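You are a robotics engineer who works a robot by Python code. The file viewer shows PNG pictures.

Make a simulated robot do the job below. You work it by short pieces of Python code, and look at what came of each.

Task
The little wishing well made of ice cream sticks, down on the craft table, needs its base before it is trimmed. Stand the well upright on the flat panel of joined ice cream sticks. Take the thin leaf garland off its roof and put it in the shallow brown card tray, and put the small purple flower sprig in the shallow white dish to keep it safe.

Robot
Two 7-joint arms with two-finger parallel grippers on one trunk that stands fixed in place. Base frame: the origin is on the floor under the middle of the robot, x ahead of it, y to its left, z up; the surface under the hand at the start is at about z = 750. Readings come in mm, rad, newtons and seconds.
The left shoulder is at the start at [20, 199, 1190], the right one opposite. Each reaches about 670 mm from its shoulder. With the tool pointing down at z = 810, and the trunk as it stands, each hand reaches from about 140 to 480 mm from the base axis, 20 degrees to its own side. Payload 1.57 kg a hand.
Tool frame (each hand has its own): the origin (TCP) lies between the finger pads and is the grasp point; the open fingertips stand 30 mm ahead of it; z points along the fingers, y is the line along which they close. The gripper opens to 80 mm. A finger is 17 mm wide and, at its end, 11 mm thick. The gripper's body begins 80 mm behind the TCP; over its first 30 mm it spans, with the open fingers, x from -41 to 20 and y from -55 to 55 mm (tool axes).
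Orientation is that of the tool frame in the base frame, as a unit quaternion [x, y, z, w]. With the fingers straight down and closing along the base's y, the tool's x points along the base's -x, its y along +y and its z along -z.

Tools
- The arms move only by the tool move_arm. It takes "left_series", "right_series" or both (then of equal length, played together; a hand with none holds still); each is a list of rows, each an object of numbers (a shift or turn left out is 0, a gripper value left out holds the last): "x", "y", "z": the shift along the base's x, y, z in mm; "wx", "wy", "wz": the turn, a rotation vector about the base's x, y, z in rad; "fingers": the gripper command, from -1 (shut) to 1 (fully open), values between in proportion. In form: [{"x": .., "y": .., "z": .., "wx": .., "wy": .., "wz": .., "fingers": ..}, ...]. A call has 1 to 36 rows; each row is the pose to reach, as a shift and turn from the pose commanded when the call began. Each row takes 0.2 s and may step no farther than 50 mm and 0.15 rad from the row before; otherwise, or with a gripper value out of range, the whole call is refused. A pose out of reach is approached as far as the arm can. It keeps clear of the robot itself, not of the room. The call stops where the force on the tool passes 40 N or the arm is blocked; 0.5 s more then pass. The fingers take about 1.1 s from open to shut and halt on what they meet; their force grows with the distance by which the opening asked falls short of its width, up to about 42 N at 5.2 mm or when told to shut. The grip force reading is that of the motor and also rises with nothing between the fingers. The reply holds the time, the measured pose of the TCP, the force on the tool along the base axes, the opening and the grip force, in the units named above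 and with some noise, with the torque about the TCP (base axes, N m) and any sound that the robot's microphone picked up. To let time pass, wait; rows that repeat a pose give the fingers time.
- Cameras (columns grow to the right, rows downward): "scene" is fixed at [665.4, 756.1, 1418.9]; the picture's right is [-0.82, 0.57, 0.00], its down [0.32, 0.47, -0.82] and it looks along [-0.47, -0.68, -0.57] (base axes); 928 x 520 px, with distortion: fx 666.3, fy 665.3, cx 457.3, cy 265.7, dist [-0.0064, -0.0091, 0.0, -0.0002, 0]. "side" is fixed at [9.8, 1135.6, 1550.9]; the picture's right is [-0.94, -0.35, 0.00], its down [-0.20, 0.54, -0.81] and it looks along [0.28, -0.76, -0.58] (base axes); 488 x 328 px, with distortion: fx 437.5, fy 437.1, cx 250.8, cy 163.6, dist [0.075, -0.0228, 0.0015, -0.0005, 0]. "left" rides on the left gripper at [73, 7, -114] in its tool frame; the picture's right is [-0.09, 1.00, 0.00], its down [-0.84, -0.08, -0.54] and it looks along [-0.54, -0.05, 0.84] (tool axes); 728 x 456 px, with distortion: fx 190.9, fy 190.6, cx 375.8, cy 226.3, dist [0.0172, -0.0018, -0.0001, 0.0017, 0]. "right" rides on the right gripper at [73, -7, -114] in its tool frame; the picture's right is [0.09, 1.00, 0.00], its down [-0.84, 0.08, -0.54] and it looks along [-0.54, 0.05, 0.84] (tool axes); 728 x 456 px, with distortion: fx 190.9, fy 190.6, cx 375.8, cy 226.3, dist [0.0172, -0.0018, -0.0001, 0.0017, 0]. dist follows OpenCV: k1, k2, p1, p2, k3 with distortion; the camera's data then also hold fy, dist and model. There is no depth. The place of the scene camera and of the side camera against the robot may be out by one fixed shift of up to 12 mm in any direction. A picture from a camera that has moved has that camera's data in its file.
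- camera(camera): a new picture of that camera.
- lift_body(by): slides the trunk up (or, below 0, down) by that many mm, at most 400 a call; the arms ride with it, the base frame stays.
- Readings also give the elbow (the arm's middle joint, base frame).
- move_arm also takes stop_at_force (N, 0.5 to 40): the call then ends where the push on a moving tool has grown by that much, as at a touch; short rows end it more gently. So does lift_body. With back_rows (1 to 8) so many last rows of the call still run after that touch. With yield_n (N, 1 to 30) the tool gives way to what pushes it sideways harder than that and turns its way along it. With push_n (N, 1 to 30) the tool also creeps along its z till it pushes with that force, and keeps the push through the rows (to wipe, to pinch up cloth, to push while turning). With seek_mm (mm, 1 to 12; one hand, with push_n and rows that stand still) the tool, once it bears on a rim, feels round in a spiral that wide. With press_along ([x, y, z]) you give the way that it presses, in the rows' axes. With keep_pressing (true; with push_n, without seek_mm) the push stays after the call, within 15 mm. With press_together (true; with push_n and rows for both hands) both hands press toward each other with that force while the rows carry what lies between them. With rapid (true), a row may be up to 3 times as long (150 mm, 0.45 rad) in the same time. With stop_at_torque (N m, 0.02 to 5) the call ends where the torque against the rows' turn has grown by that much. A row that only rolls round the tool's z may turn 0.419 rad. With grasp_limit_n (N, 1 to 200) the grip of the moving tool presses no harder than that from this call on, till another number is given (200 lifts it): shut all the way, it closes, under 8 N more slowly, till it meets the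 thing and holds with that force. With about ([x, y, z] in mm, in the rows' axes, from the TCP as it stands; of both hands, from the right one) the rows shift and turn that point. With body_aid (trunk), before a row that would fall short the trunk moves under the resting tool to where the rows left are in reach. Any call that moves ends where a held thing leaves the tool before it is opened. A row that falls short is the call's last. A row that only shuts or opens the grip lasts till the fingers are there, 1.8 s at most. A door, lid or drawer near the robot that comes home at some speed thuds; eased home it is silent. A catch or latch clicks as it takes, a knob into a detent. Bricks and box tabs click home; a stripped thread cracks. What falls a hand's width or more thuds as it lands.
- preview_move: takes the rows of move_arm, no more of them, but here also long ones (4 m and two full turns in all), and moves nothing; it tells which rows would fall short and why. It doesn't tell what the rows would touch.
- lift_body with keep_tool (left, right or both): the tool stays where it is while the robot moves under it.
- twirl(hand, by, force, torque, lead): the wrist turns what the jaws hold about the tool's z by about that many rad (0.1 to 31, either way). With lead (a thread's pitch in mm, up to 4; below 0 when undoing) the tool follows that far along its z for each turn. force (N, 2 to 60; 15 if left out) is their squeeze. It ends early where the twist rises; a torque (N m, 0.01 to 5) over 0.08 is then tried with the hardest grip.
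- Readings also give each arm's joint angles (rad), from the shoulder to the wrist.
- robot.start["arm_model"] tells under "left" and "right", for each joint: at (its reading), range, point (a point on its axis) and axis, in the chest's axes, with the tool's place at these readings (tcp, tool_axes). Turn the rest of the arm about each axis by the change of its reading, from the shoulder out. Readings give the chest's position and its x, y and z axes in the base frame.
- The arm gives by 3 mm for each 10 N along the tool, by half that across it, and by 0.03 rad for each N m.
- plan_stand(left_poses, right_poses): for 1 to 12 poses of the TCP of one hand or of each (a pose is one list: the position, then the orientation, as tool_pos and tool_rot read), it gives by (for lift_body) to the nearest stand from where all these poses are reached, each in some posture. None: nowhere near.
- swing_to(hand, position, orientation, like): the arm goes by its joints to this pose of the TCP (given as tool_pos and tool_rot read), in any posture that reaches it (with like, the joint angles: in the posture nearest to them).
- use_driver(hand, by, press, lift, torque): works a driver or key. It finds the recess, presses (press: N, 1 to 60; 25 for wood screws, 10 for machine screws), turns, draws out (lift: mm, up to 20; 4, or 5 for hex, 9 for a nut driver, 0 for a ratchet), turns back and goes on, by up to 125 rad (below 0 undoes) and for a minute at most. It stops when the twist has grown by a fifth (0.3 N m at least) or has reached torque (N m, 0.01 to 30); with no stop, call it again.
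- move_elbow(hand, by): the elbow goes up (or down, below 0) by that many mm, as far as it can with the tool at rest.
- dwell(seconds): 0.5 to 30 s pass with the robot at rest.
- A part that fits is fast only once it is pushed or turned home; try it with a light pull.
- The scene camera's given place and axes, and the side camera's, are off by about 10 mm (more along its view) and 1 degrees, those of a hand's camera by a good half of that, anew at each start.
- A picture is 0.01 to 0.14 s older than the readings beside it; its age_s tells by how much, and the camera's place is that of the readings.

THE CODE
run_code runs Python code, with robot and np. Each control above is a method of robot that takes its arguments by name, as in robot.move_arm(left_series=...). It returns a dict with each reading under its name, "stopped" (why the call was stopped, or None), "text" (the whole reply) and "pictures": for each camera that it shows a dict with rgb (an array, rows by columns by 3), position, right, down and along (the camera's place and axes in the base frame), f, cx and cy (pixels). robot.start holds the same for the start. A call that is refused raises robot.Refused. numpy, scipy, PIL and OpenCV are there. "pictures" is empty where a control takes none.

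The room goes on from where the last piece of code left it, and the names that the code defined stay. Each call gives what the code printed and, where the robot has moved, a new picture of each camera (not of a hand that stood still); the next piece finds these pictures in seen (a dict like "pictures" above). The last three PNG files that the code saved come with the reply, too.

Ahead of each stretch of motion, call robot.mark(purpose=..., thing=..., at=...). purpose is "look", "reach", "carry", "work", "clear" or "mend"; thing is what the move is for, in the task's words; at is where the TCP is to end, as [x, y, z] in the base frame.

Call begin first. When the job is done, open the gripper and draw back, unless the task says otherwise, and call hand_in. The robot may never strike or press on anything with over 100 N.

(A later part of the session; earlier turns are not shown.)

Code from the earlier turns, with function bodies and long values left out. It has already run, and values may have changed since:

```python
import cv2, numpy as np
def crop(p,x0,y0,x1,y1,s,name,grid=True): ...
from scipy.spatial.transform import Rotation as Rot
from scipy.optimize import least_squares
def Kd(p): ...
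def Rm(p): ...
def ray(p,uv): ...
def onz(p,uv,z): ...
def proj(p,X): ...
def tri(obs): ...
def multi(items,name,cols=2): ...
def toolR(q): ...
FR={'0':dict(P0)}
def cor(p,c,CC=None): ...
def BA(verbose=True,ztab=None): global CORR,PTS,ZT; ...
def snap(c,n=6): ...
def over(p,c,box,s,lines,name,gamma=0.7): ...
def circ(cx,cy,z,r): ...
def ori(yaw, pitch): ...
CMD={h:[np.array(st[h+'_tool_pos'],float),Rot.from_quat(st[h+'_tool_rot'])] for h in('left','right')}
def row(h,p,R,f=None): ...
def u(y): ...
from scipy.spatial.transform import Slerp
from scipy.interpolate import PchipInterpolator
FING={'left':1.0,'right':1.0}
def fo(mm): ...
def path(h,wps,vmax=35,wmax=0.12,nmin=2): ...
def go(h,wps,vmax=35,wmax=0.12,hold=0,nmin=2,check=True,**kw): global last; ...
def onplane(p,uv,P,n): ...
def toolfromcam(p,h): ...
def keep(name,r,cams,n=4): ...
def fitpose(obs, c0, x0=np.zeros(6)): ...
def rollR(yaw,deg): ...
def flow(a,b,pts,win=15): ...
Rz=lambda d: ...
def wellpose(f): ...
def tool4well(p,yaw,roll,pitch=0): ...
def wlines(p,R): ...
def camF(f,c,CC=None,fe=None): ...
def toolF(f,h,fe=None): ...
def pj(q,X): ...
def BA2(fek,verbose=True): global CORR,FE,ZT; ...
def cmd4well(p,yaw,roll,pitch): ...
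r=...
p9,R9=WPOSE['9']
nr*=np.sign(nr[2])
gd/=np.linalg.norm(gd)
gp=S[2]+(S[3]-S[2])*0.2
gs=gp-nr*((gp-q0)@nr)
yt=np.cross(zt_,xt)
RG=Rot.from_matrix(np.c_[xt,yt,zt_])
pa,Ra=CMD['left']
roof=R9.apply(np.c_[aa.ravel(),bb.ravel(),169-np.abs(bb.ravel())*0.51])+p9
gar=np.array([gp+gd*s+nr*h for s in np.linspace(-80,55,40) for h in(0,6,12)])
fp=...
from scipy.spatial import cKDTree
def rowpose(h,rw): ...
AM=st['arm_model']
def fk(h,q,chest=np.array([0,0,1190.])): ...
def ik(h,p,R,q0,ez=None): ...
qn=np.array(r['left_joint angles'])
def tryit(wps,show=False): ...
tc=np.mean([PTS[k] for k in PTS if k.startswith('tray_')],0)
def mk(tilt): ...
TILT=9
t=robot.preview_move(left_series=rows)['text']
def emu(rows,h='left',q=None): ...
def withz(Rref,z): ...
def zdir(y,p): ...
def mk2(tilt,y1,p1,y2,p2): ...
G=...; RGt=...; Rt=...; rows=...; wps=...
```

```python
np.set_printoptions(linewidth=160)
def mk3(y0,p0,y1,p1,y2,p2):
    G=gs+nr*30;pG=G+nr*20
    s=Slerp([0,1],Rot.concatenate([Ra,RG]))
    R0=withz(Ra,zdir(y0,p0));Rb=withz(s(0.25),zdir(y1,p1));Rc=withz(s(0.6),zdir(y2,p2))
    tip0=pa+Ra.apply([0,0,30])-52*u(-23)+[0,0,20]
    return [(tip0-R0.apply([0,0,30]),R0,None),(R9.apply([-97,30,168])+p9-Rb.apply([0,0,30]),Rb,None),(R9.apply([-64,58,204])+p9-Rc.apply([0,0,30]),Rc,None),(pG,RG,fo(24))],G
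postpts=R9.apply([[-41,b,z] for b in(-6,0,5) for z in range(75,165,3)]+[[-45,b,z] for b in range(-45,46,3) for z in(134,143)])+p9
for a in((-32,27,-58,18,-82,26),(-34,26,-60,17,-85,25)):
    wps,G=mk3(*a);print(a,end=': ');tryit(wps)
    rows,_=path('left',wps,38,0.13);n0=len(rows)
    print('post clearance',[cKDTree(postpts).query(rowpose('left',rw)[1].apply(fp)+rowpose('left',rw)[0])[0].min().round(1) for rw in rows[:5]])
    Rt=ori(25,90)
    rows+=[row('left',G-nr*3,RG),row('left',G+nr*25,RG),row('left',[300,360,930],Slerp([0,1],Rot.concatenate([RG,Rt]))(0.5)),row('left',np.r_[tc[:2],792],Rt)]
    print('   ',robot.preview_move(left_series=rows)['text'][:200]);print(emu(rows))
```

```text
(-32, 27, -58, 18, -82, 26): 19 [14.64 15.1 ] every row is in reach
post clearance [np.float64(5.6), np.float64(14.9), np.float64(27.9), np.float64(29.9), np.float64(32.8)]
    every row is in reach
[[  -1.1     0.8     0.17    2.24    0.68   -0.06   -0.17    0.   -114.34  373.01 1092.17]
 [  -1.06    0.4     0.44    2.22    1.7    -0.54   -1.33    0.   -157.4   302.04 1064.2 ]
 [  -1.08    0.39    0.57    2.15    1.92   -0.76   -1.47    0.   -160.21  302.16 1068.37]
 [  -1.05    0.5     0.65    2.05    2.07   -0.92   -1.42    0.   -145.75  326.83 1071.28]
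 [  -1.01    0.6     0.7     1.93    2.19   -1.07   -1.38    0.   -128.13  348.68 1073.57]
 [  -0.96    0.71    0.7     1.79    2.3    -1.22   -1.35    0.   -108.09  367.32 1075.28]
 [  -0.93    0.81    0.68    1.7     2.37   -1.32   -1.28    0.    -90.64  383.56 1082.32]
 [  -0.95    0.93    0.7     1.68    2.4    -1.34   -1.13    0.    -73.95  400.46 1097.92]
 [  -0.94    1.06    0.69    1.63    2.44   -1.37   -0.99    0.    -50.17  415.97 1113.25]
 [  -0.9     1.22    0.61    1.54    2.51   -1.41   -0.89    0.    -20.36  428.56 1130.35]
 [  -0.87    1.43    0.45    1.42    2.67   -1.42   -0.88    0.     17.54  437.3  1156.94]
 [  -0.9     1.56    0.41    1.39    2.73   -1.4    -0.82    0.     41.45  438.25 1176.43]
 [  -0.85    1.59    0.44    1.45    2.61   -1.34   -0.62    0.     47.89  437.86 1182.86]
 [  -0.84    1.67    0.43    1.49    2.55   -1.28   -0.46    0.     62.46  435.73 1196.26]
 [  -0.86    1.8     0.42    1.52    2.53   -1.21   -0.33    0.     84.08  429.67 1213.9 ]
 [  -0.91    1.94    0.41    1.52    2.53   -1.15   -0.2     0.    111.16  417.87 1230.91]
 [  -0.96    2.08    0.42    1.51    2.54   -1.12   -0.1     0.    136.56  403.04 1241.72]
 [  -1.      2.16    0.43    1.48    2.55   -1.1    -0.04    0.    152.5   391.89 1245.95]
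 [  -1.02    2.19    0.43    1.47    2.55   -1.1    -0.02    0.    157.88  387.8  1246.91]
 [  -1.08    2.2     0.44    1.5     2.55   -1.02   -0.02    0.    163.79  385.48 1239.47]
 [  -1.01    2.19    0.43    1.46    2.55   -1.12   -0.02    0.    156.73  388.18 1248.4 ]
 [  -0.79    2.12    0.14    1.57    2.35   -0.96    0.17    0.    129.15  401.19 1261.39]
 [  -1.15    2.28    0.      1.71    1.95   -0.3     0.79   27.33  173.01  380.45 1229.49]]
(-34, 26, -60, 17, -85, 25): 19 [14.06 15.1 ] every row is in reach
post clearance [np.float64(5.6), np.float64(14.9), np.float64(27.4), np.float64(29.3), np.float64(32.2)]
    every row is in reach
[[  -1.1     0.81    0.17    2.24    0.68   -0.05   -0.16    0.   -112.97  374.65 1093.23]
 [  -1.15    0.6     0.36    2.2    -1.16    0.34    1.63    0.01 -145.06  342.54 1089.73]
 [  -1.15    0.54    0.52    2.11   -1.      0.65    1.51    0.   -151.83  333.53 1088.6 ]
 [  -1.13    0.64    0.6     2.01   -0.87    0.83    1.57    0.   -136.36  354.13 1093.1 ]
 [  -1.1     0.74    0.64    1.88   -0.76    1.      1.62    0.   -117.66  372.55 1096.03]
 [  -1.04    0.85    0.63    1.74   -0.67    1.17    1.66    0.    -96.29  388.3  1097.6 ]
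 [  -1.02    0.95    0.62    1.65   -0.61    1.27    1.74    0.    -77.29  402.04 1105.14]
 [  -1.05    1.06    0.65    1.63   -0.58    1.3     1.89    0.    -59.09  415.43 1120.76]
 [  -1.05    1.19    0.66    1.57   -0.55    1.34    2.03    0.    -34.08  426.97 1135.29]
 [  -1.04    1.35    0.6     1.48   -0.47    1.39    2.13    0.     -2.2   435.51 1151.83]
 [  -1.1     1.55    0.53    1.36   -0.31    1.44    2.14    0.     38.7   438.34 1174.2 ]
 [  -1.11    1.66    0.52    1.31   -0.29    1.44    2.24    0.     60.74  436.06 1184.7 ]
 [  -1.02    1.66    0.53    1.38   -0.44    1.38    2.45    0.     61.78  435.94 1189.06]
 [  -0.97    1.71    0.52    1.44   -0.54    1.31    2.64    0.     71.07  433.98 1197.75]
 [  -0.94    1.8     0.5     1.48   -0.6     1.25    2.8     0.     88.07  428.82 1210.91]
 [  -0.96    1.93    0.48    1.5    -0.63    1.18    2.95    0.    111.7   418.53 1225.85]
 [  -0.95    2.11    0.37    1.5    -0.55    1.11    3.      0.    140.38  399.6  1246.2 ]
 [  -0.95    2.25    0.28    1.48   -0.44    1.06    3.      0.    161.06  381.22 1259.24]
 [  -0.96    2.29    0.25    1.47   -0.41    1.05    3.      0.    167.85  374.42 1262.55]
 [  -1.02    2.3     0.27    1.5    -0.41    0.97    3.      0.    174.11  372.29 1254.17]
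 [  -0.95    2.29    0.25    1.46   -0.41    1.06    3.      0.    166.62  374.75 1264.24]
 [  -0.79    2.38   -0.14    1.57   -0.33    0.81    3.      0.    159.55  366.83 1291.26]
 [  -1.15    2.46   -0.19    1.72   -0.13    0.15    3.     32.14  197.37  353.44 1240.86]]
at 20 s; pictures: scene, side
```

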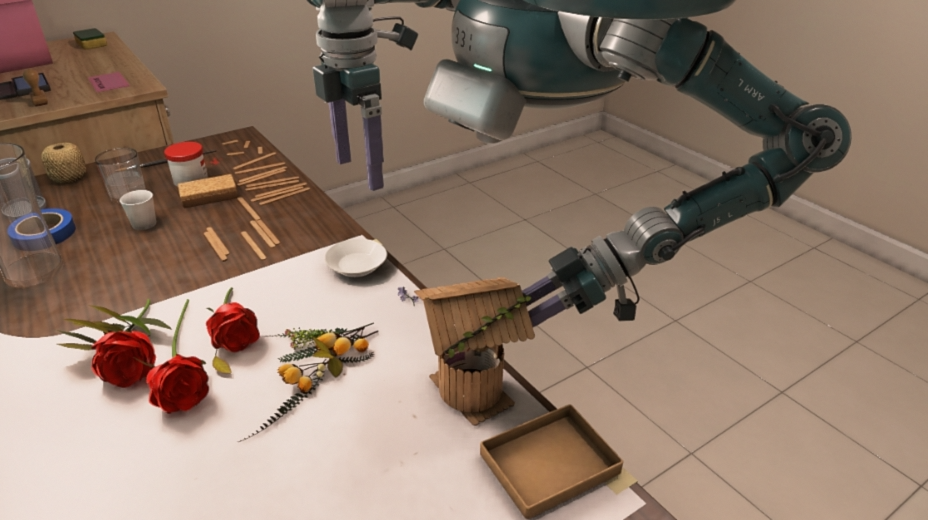

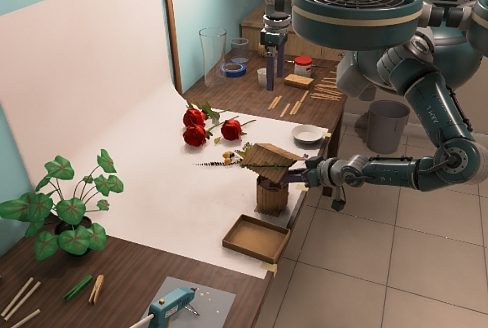

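```python
G=gs+nr*30;pG=G+nr*20
tipw=np.array([pa+Ra.apply([0,0,30]),pa+Ra.apply([0,0,30])-28*u(-23)+[0,0,8],pa+Ra.apply([0,0,30])-58*u(-24)+[0,0,24],R9.apply([-96,27,170])+p9,R9.apply([-64,52,202])+p9,gs+nr*20])
sw=np.r_[0,np.cumsum(np.linalg.norm(np.diff(tipw,axis=0),axis=1))];ipt=PchipInterpolator(sw,tipw)
N=18;v=np.minimum(1,np.minimum(np.arange(N)+.8,N-np.arange(N)-.3)/3);sq=np.cumsum(v)/v.sum()*sw[-1];tips=ipt(np.minimum(sq,sw[-1]))
lo,hi=np.array(AM['left']['range']).T
qs,_,_=ik('left',pa,Ra,qn)
cands={}
for ez,wz in((1120,0.0),(1120,0.002),(1120,0.004)):
    qf,_,_=ik('left',pG,RG,np.array([0.8,1.05,-.65,1.47,1.65,-1.77,.36]),ez)
    def f(x):
        q=np.vstack([qs,x.reshape(-1,7),qf]);o=[np.diff(q,axis=0).ravel(),2*np.diff(q,2,axis=0).ravel()];Rp=Ra.as_matrix()
        for i in range(N):
            P,RR,pts=fk('left',q[i+1]);o.append((P+RR[:,2]*30-tips[i])*.3);o.append(1.5*(RR-Rp).ravel());Rp=RR
            o.append([5*max(0,-1.06-q[i+1][0]),wz*(pts[5][2]-1000)*0.3])
        return np.concatenate(o)
    x0=np.linspace(qs,qf,N+1)[1:-1].ravel();s=least_squares(f,x0,max_nfev=12);q=np.vstack([s.x.reshape(-1,7),qf])
    Rs=[Rot.from_matrix(fk('left',k)[1]) for k in q[:-1]]+[RG]
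    rows=[row('left',tips[i]-Rs[i].apply([0,0,30]),Rs[i],fo(28 if i<10 else 24)) for i in range(N)];cands[wz]=list(rows)
    RR=Rot.concatenate([Ra]+Rs);print('turn steps',(RR[1:]*RR[:-1].inv()).magnitude().round(2))
    zz=RR.apply([0,0,1]);print('yaw',np.degrees(np.arctan2(zz[:,1],zz[:,0])).round(),'\npitch',np.degrees(-np.arcsin(zz[:,2])).round())
    cl=[[cKDTree(o).query(rowpose('left',rw)[1].apply(fp)+rowpose('left',rw)[0])[0].min() for o in(roof,gar,postpts)] for rw in rows];print(np.min(cl,0))
    rows+=[row('left',G-nr*3,RG),row('left',G+nr*25,RG),row('left',[300,360,930],Slerp([0,1],Rot.concatenate([RG,Rt]))(0.5)),row('left',np.r_[tc[:2],792],Rt)]
    print(robot.preview_move(left_series=rows)['text'][:200]);print(q[:5])
```

```text
turn steps [0.13 0.13 0.13 0.13 0.11 0.08 0.08 0.07 0.07 0.05 0.04 0.05 0.05 0.05 0.05 0.05 0.06 0.06]
yaw [ -22.  -24.  -27.  -31.  -36.  -43.  -48.  -55.  -64.  -73.  -79.  -82.  -85.  -90.  -93.  -96. -100. -104. -109.] 
pitch [30. 36. 43. 50. 56. 61. 64. 66. 68. 70. 70. 69. 68. 67. 67. 65. 65. 64. 63.]
[14.72 15.1   7.05]
every row is in reach
[[-1.03  0.75  0.25  2.33  0.76 -0.35 -0.16]
 [-1.03  0.76  0.35  2.39  0.86 -0.57 -0.14]
 [-1.02  0.77  0.45  2.45  0.97 -0.79 -0.11]
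 [-1.    0.78  0.56  2.49  1.07 -0.99 -0.07]
 [-0.94  0.81  0.63  2.49  1.18 -1.18 -0.03]]
turn steps [0.13 0.13 0.13 0.12 0.11 0.08 0.08 0.07 0.07 0.05 0.04 0.05 0.05 0.05 0.05 0.05 0.05 0.06]
yaw [ -22.  -24.  -28.  -31.  -37.  -43.  -49.  -56.  -64.  -74.  -79.  -82.  -85.  -89.  -93.  -96.  -99. -104. -109.] 
pitch [30. 36. 43. 49. 55. 60. 62. 65. 67. 68. 68. 67. 67. 66. 65. 64. 64. 63. 63.]
[15.01 15.1   7.09]
every row is in reach
[[-1.03  0.75  0.25  2.33  0.77 -0.35 -0.17]
 [-1.03  0.76  0.35  2.39  0.87 -0.56 -0.15]
 [-1.02  0.76  0.46  2.44  0.98 -0.78 -0.12]
 [-1.    0.77  0.56  2.48  1.09 -0.98 -0.09]
 [-0.95  0.8   0.64  2.48  1.2  -1.17 -0.05]]
turn steps [0.12 0.12 0.12 0.12 0.11 0.08 0.08 0.08 0.08 0.05 0.04 0.05 0.05 0.05 0.05 0.05 0.06 0.06]
yaw [ -22.  -25.  -28.  -32.  -38.  -45.  -52.  -59.  -67.  -75.  -80.  -82.  -85.  -89.  -92.  -95.  -98. -103. -109.] 
pitch [30. 36. 42. 48. 53. 56. 58. 60. 61. 61. 61. 61. 61. 61. 61. 61. 61. 62. 63.]
[15.99 15.1   7.23]
every row is in reach
[[-1.04  0.75  0.25  2.32  0.79 -0.34 -0.19]
 [-1.03  0.75  0.35  2.38  0.92 -0.54 -0.19]
 [-1.03  0.74  0.47  2.42  1.04 -0.75 -0.18]
 [-1.02  0.74  0.58  2.44  1.17 -0.94 -0.16]
 [-0.97  0.76  0.66  2.44  1.28 -1.12 -0.14]]
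at 20 s; pictures: scene, side
```

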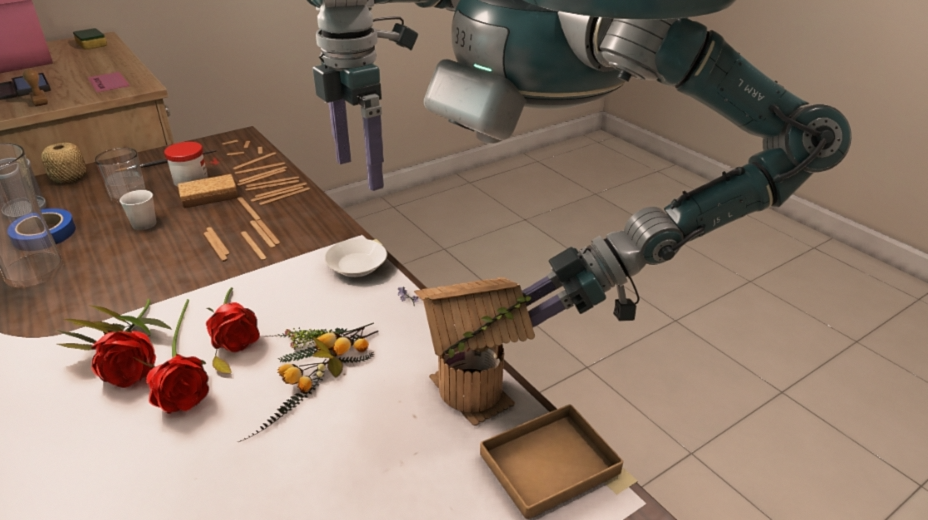

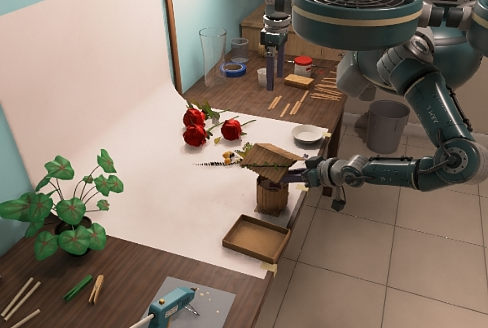

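```python
hook=np.array([gp-gd*s-nr*h for s in(72,80) for h in(0,5,10,16)])
rows=cands[0.004]
cl=[cKDTree(hook).query(rowpose('left',rw)[1].apply(fp)+rowpose('left',rw)[0])[0].min() for rw in rows];print(np.round(cl))
assert min(cl)>8
robot.mark(purpose='reach',thing='leaf garland',at=G.tolist())
r=robot.move_arm(left_series=rows);print(r['text'],pG)
CMD['left']=[pG.copy(),RG];FING['left']=fo(24)
keep('10',r,['left','scene','side','right'])
stem=[(np.array([gp-gd*70,gp+gd*52]),(255,0,0)),(gp[None],(0,255,255))]
over(FR['10']['scene'],'scene',(405,250,555,400),7,stem,'a.png',gamma=.6)
over(FR['10']['right'],'right',(470,50,680,220),6,stem,'b.png')
over(FR['10']['left'],'left',(290,90,460,280),6,stem,'c.png')
```

```text
[ 8.  8. 11. 16. 21. 20. 17. 20. 27. 37. 47. 52. 53. 53. 55. 59. 64. 67.]
Traceback (most recent call last):
  File "code31", line 5, in <module>
    assert min(cl)>8
           ^^^^^^^^^
AssertionError
at 20 s; pictures: none, as the robot has not moved
```

```python
hk=np.array([onplane(camF('9','left'),uv,R9.apply([-69,0,0])+p9,R9.apply([1,0,0])) for uv in[(398.5,296),(406,295.5)]]);print(hk)
cl=[cKDTree(hk).query(rowpose('left',rw)[1].apply(fp)+rowpose('left',rw)[0])[0].min() for rw in rows];print(np.round(cl))
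assert min(cl)>10
robot.mark(purpose='reach',thing='leaf garland',at=G.tolist())
r=robot.move_arm(left_series=rows);print(r['text'],pG)
CMD['left']=[pG.copy(),RG];FING['left']=fo(24)
keep('10',r,['left','scene','side','right'])
stem=[(np.array([gp-gd*70,gp+gd*52]),(255,0,0)),(gp[None],(0,255,255))]
over(FR['10']['scene'],'scene',(405,250,555,400),7,stem,'a.png',gamma=.6)
over(FR['10']['right'],'right',(470,50,680,220),6,stem,'b.png')
over(FR['10']['left'],'left',(290,90,460,280),6,stem,'c.png')
```

```text
[[229.7  250.74 913.02]
 [231.29 255.39 913.  ]]
[18. 16. 19. 24. 28. 22. 16. 22. 32. 42. 52. 57. 59. 61. 64. 68. 72. 75.]
time: 24.7
left_tool_pos: [316.3, 284.3, 943.7]
left_tool_rot: [-0.03, 0.972, -0.22, -0.082]
left_contact_force: [0.2, 0.2, 0.5]
left_torque: [-0.03, 0.01, 0.02]
left_opening: 24.0
left_finger_force: 0.1
left_joint angles: [0.688, 0.986, -0.489, 1.477, 1.578, -1.831, 0.365]
left_elbow: [127.0, 390.7, 1097.1]
right_tool_pos: [346.2, 42.2, 1058.2]
right_tool_rot: [0.0, 1.0, -0.001, 0.0]
right_contact_force: [-0.6, -0.1, -0.9]
right_torque: [-0.03, 0.0, -0.01]
right_opening: 80.1
right_finger_force: 0.0
right_joint angles: [1.658, -0.08, -1.346, 1.166, -1.578, 1.806, -1.885]
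right_elbow: [253.7, -154.6, 1217.8]
left joints allow a turn about the tool's z of: [3.316, -2.618]
trunk travel left (down, up): [-565.0, 675.0]
chest position: [0.2, 0.3, 1190.0]
chest axes: [[1.0, 0.0, -0.0001], [0.0, 1.0, 0.0], [0.0001, 0.0, 1.0]] [316.88 284.08 944.71]
at 25 s; pictures: scene, left, side, a.png, b.png, c.png
```

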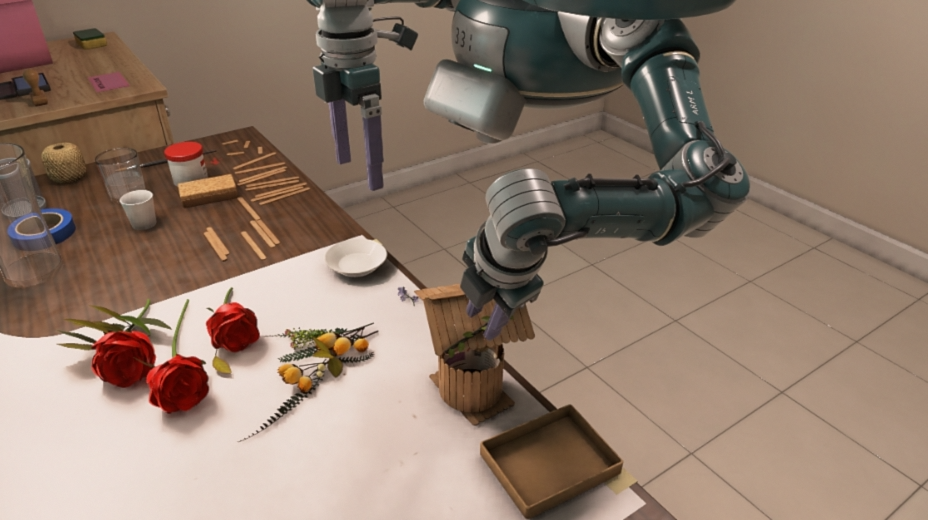

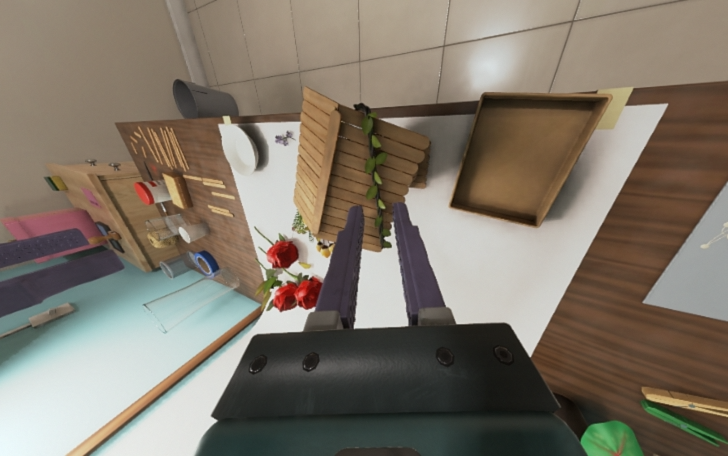

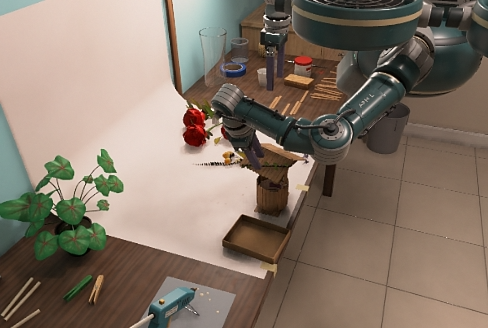

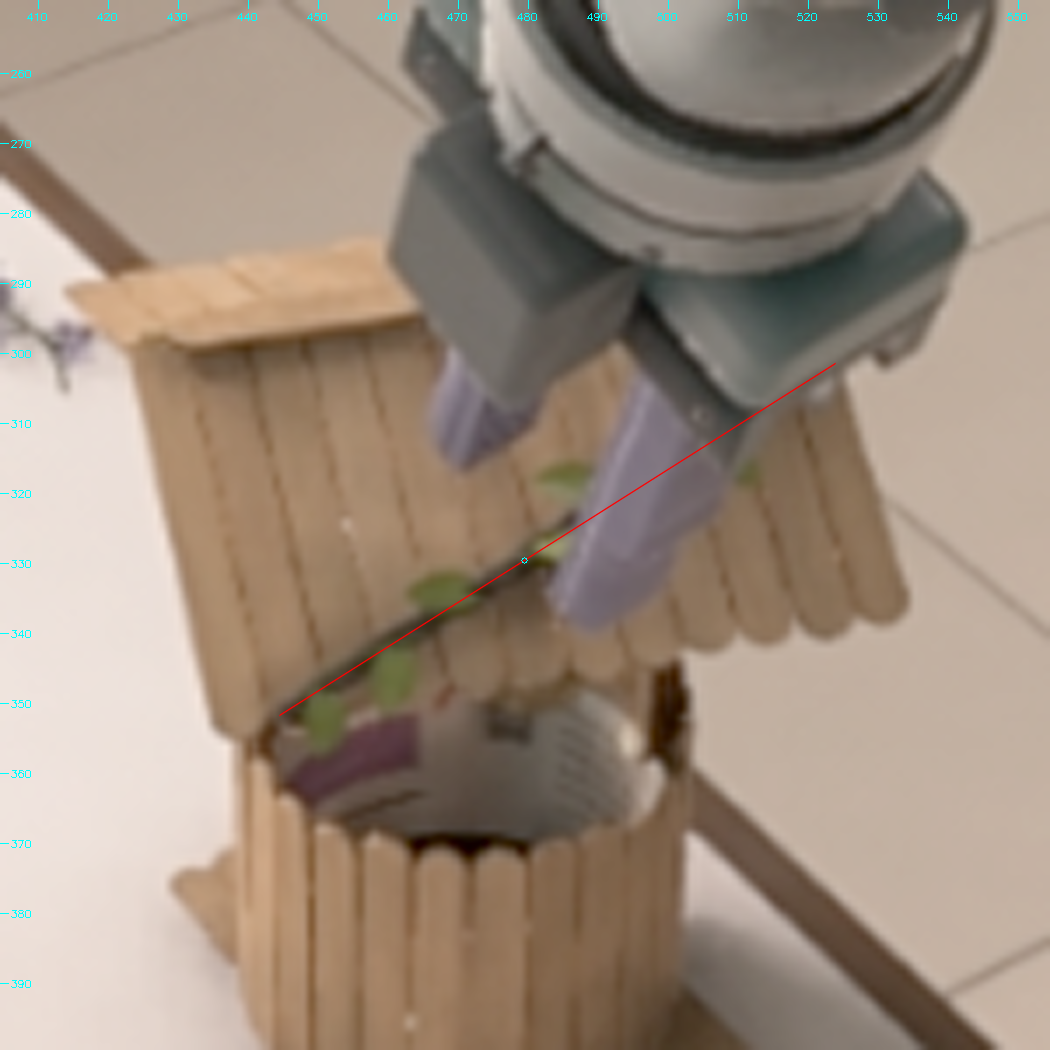

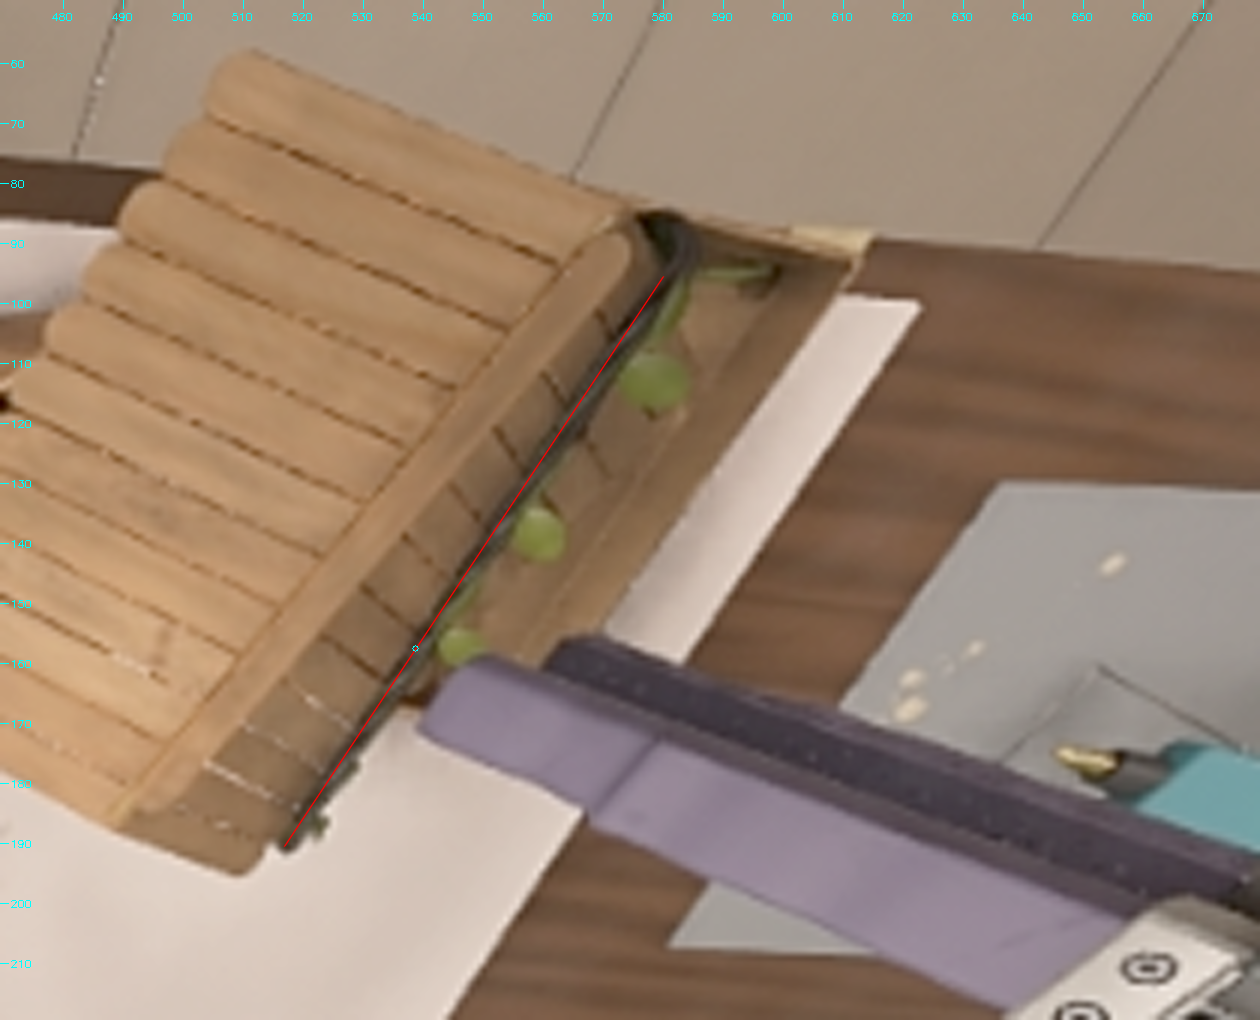

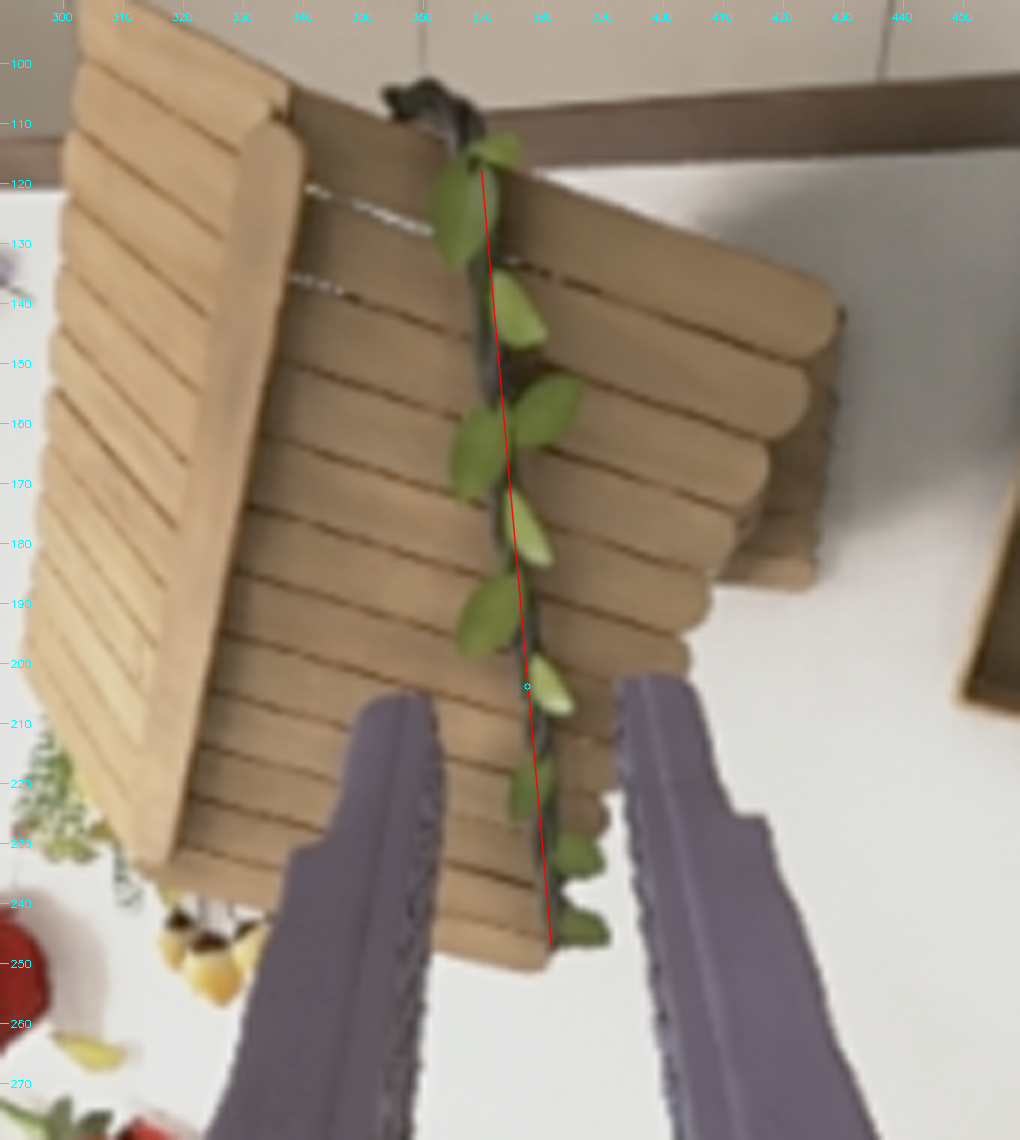

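```python
ds=[4,9.5,14,16.5,18,18.7,19.4,20.1,20.8,21.5,22.2,22.9]
rows=[row('left',pG-nr*d+yt*0.6,RG) for d in ds]
r=robot.move_arm(left_series=rows,stop_at_force=1.5);print(r['text'])
print('tip height',(np.array(r['left_tool_pos'])-gs)@nr-30,'lateral',(np.array(r['left_tool_pos'])-gs)@yt)
keep('11',r,['left','scene','side','right'])
over(FR['11']['scene'],'scene',(405,250,555,430),6,stem,'a.png',gamma=.6)
over(FR['11']['right'],'right',(490,110,600,210),11,[],'b.png')
over(FR['11']['left'],'left',(325,150,435,280),8,[],'c.png')
print('roof',flow(FR['10']['scene'],FR['11']['scene'],[(416,291),(437,352),(531,335),(470,411)]))
```

```text
time: 27.6
left_tool_pos: [313.0, 275.5, 927.5]
left_tool_rot: [-0.029, 0.972, -0.22, -0.082]
left_contact_force: [0.3, -0.5, 0.0]
left_torque: [-0.03, 0.03, 0.02]
left_opening: 24.0
left_finger_force: 0.0
left_joint angles: [0.677, 1.009, -0.576, 1.497, 1.604, -1.738, 0.367]
left_elbow: [124.6, 392.3, 1092.1]
right_tool_pos: [346.2, 42.2, 1058.2]
right_tool_rot: [0.0, 1.0, -0.001, 0.0]
right_contact_force: [0.1, 0.6, -0.1]
right_torque: [0.01, 0.01, -0.01]
right_opening: 80.1
right_finger_force: 0.0
right_joint angles: [1.658, -0.08, -1.344, 1.166, -1.576, 1.806, -1.885]
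right_elbow: [253.7, -154.6, 1217.8]
left joints allow a turn about the tool's z of: [3.316, -2.618]
trunk travel left (down, up): [-564.0, 676.0]
chest position: [1.3, 0.6, 1188.5]
chest axes: [[1.0, 0.0, 0.0], [0.0, 1.0, 0.0], [0.0, 0.0, 1.0]]
stopped in row 12 (left hand): the force on the tool changed by as much as was asked; the commanded pose now lies on the row's line, as far along as the tool got
tip height 0.4136964821130533 lateral -0.1114128630361843
roof [[-0.02 -0.01]
 [-0.06 -0.1 ]
 [ 0.03  0.03]
 [ 0.05  0.02]]
at 28 s; pictures: scene, left, side, a.png, b.png, c.png
```

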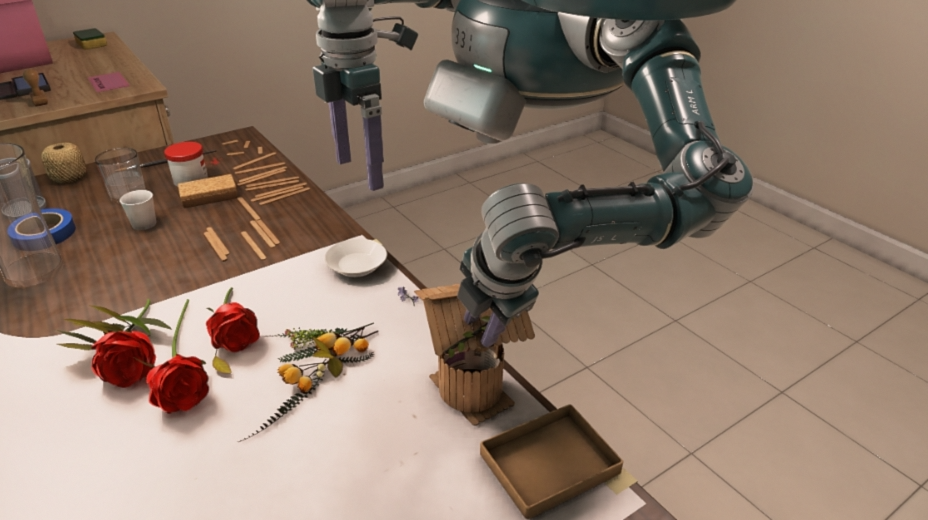

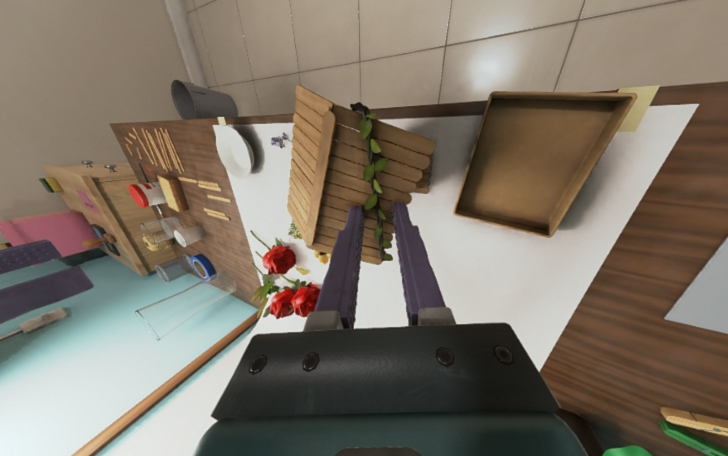

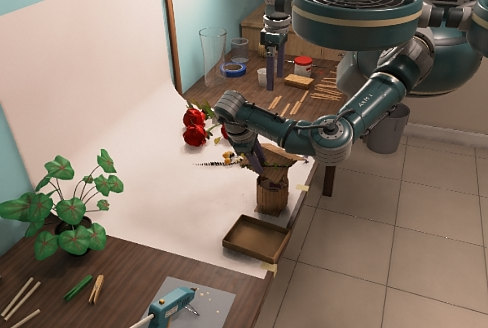

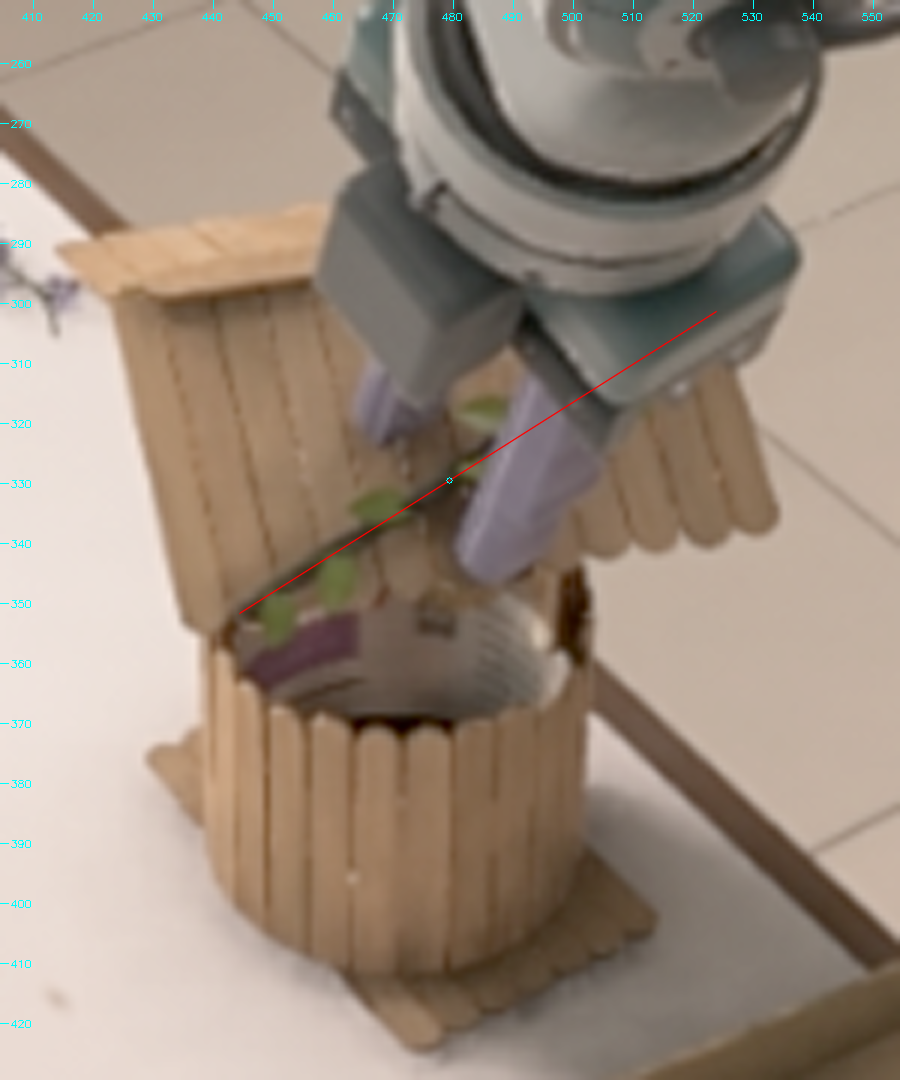

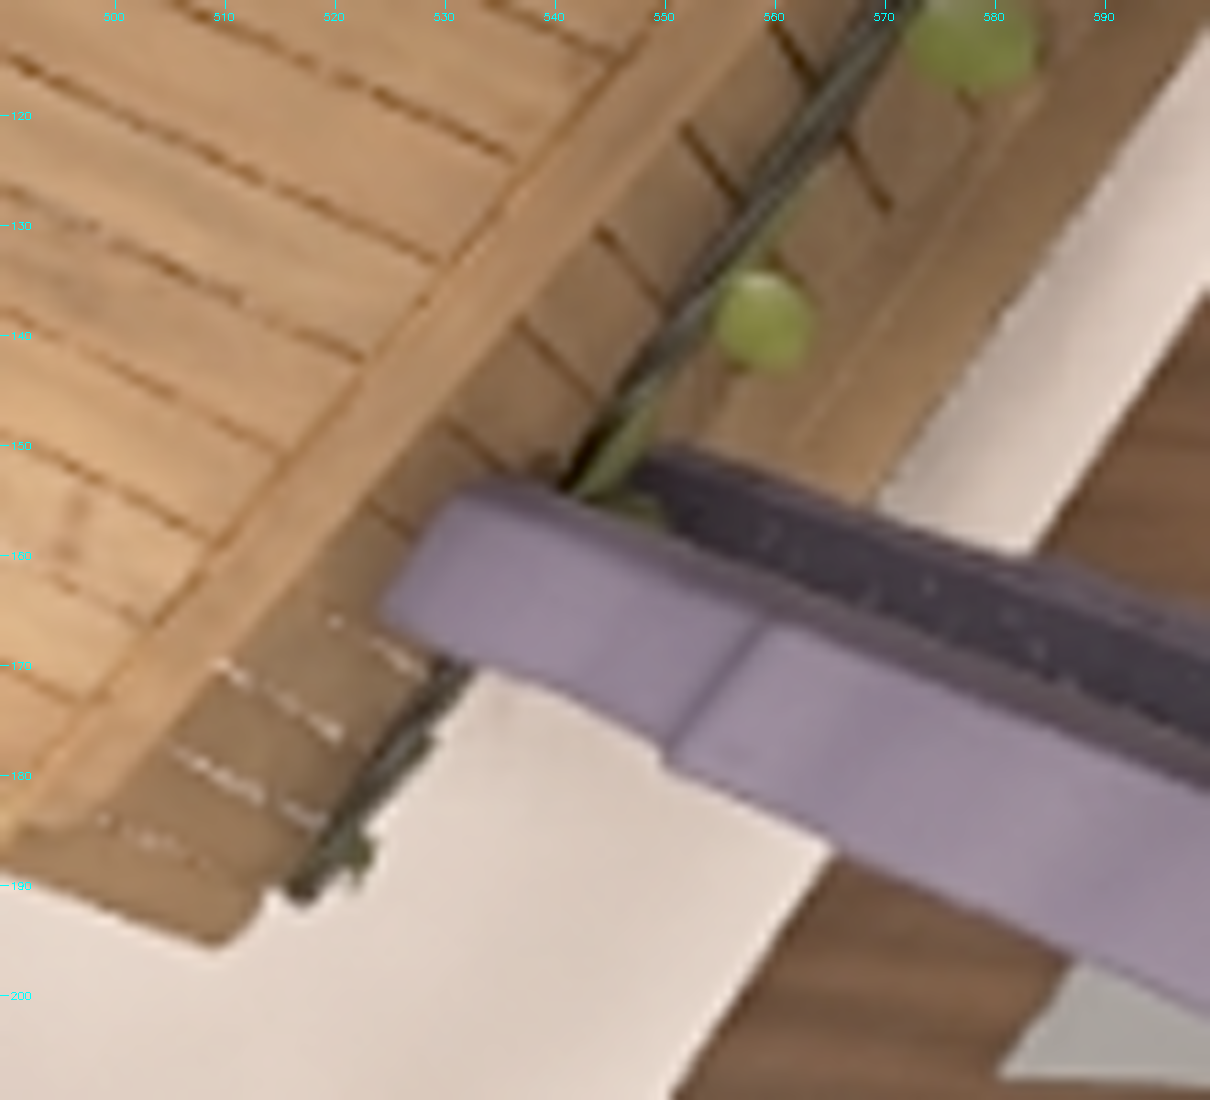

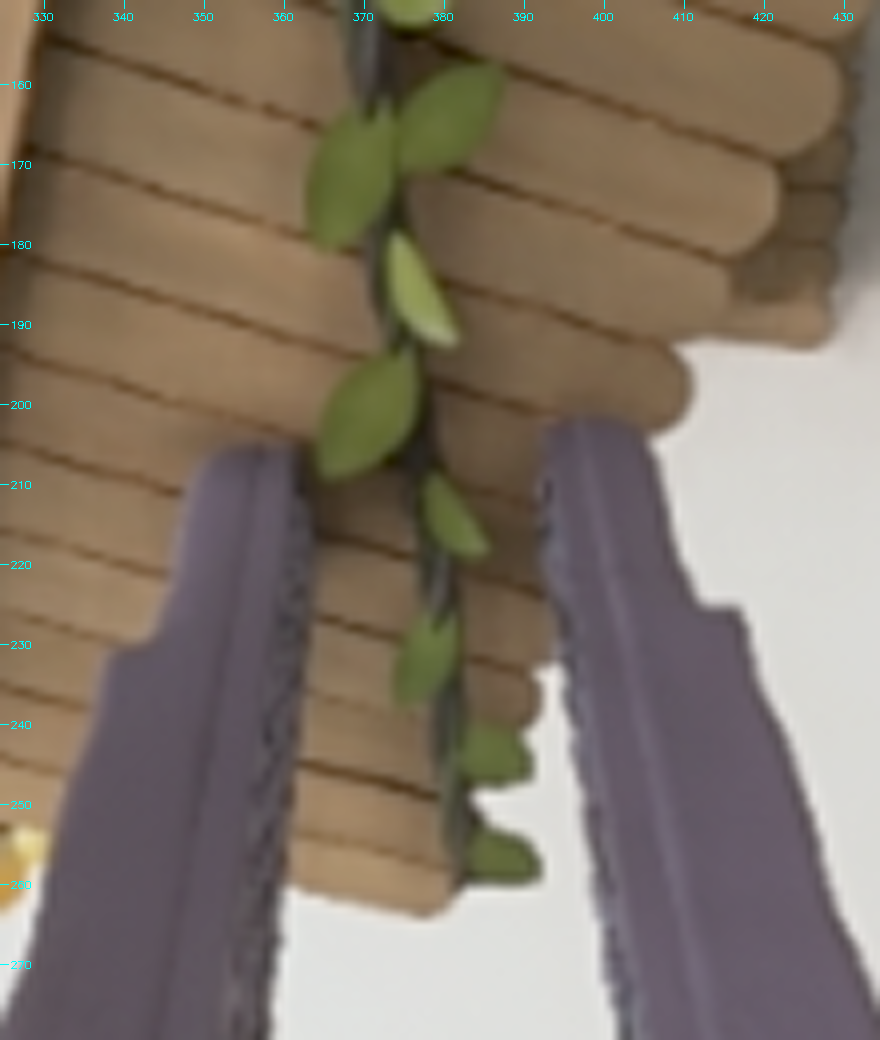

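```python
CMD['left']=[np.array(r['left_tool_pos']),RG]
r=robot.move_arm(left_series=[{'fingers':-1}]*2,grasp_limit_n=7);print(r['text']);FING['left']=-1
keep('12',r,['left','scene','side','right'])
over(FR['12']['scene'],'scene',(405,250,555,430),6,stem,'a.png',gamma=.6)
over(FR['12']['right'],'right',(490,70,620,210),8,[],'b.png')
over(FR['12']['left'],'left',(315,90,445,280),6,[],'c.png')
print('roof',flow(FR['10']['scene'],FR['12']['scene'],[(416,291),(437,352),(531,335),(470,411)]))
```

```text
time: 29.0
left_tool_pos: [313.0, 275.5, 927.5]
left_tool_rot: [-0.029, 0.972, -0.22, -0.082]
left_contact_force: [-0.3, -0.4, 0.1]
left_mean force: [0.12, -0.29, -0.05]
left_torque: [-0.01, 0.01, -0.01]
left_opening: 4.8
left_finger_force: 20.1
left_joint angles: [0.677, 1.009, -0.576, 1.497, 1.604, -1.738, 0.367]
left_elbow: [124.6, 392.3, 1092.1]
right_tool_pos: [346.2, 42.2, 1058.2]
right_tool_rot: [0.0, 1.0, -0.001, 0.0]
right_contact_force: [0.6, 0.4, 0.1]
right_mean force: [0.14, -0.04, -0.12]
right_torque: [-0.01, 0.02, 0.01]
right_opening: 80.1
right_finger_force: 0.1
right_joint angles: [1.658, -0.08, -1.344, 1.166, -1.576, 1.806, -1.885]
right_elbow: [253.7, -154.6, 1217.8]
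left joints allow a turn about the tool's z of: [3.316, -2.618]
trunk travel left (down, up): [-564.0, 676.0]
chest position: [1.3, 0.6, 1188.5]
chest axes: [[1.0, 0.0, 0.0], [0.0, 1.0, 0.0], [0.0, 0.0, 1.0]]
stopped in row 1 (left hand): the held thing left the tool; the commanded pose is now the measured one
roof [[-0.02  0.05]
 [ 0.49  0.44]
 [ 0.24 -0.49]
 [ 0.29  0.19]]
at 29 s; pictures: scene, left, side, a.png, b.png, c.png
```

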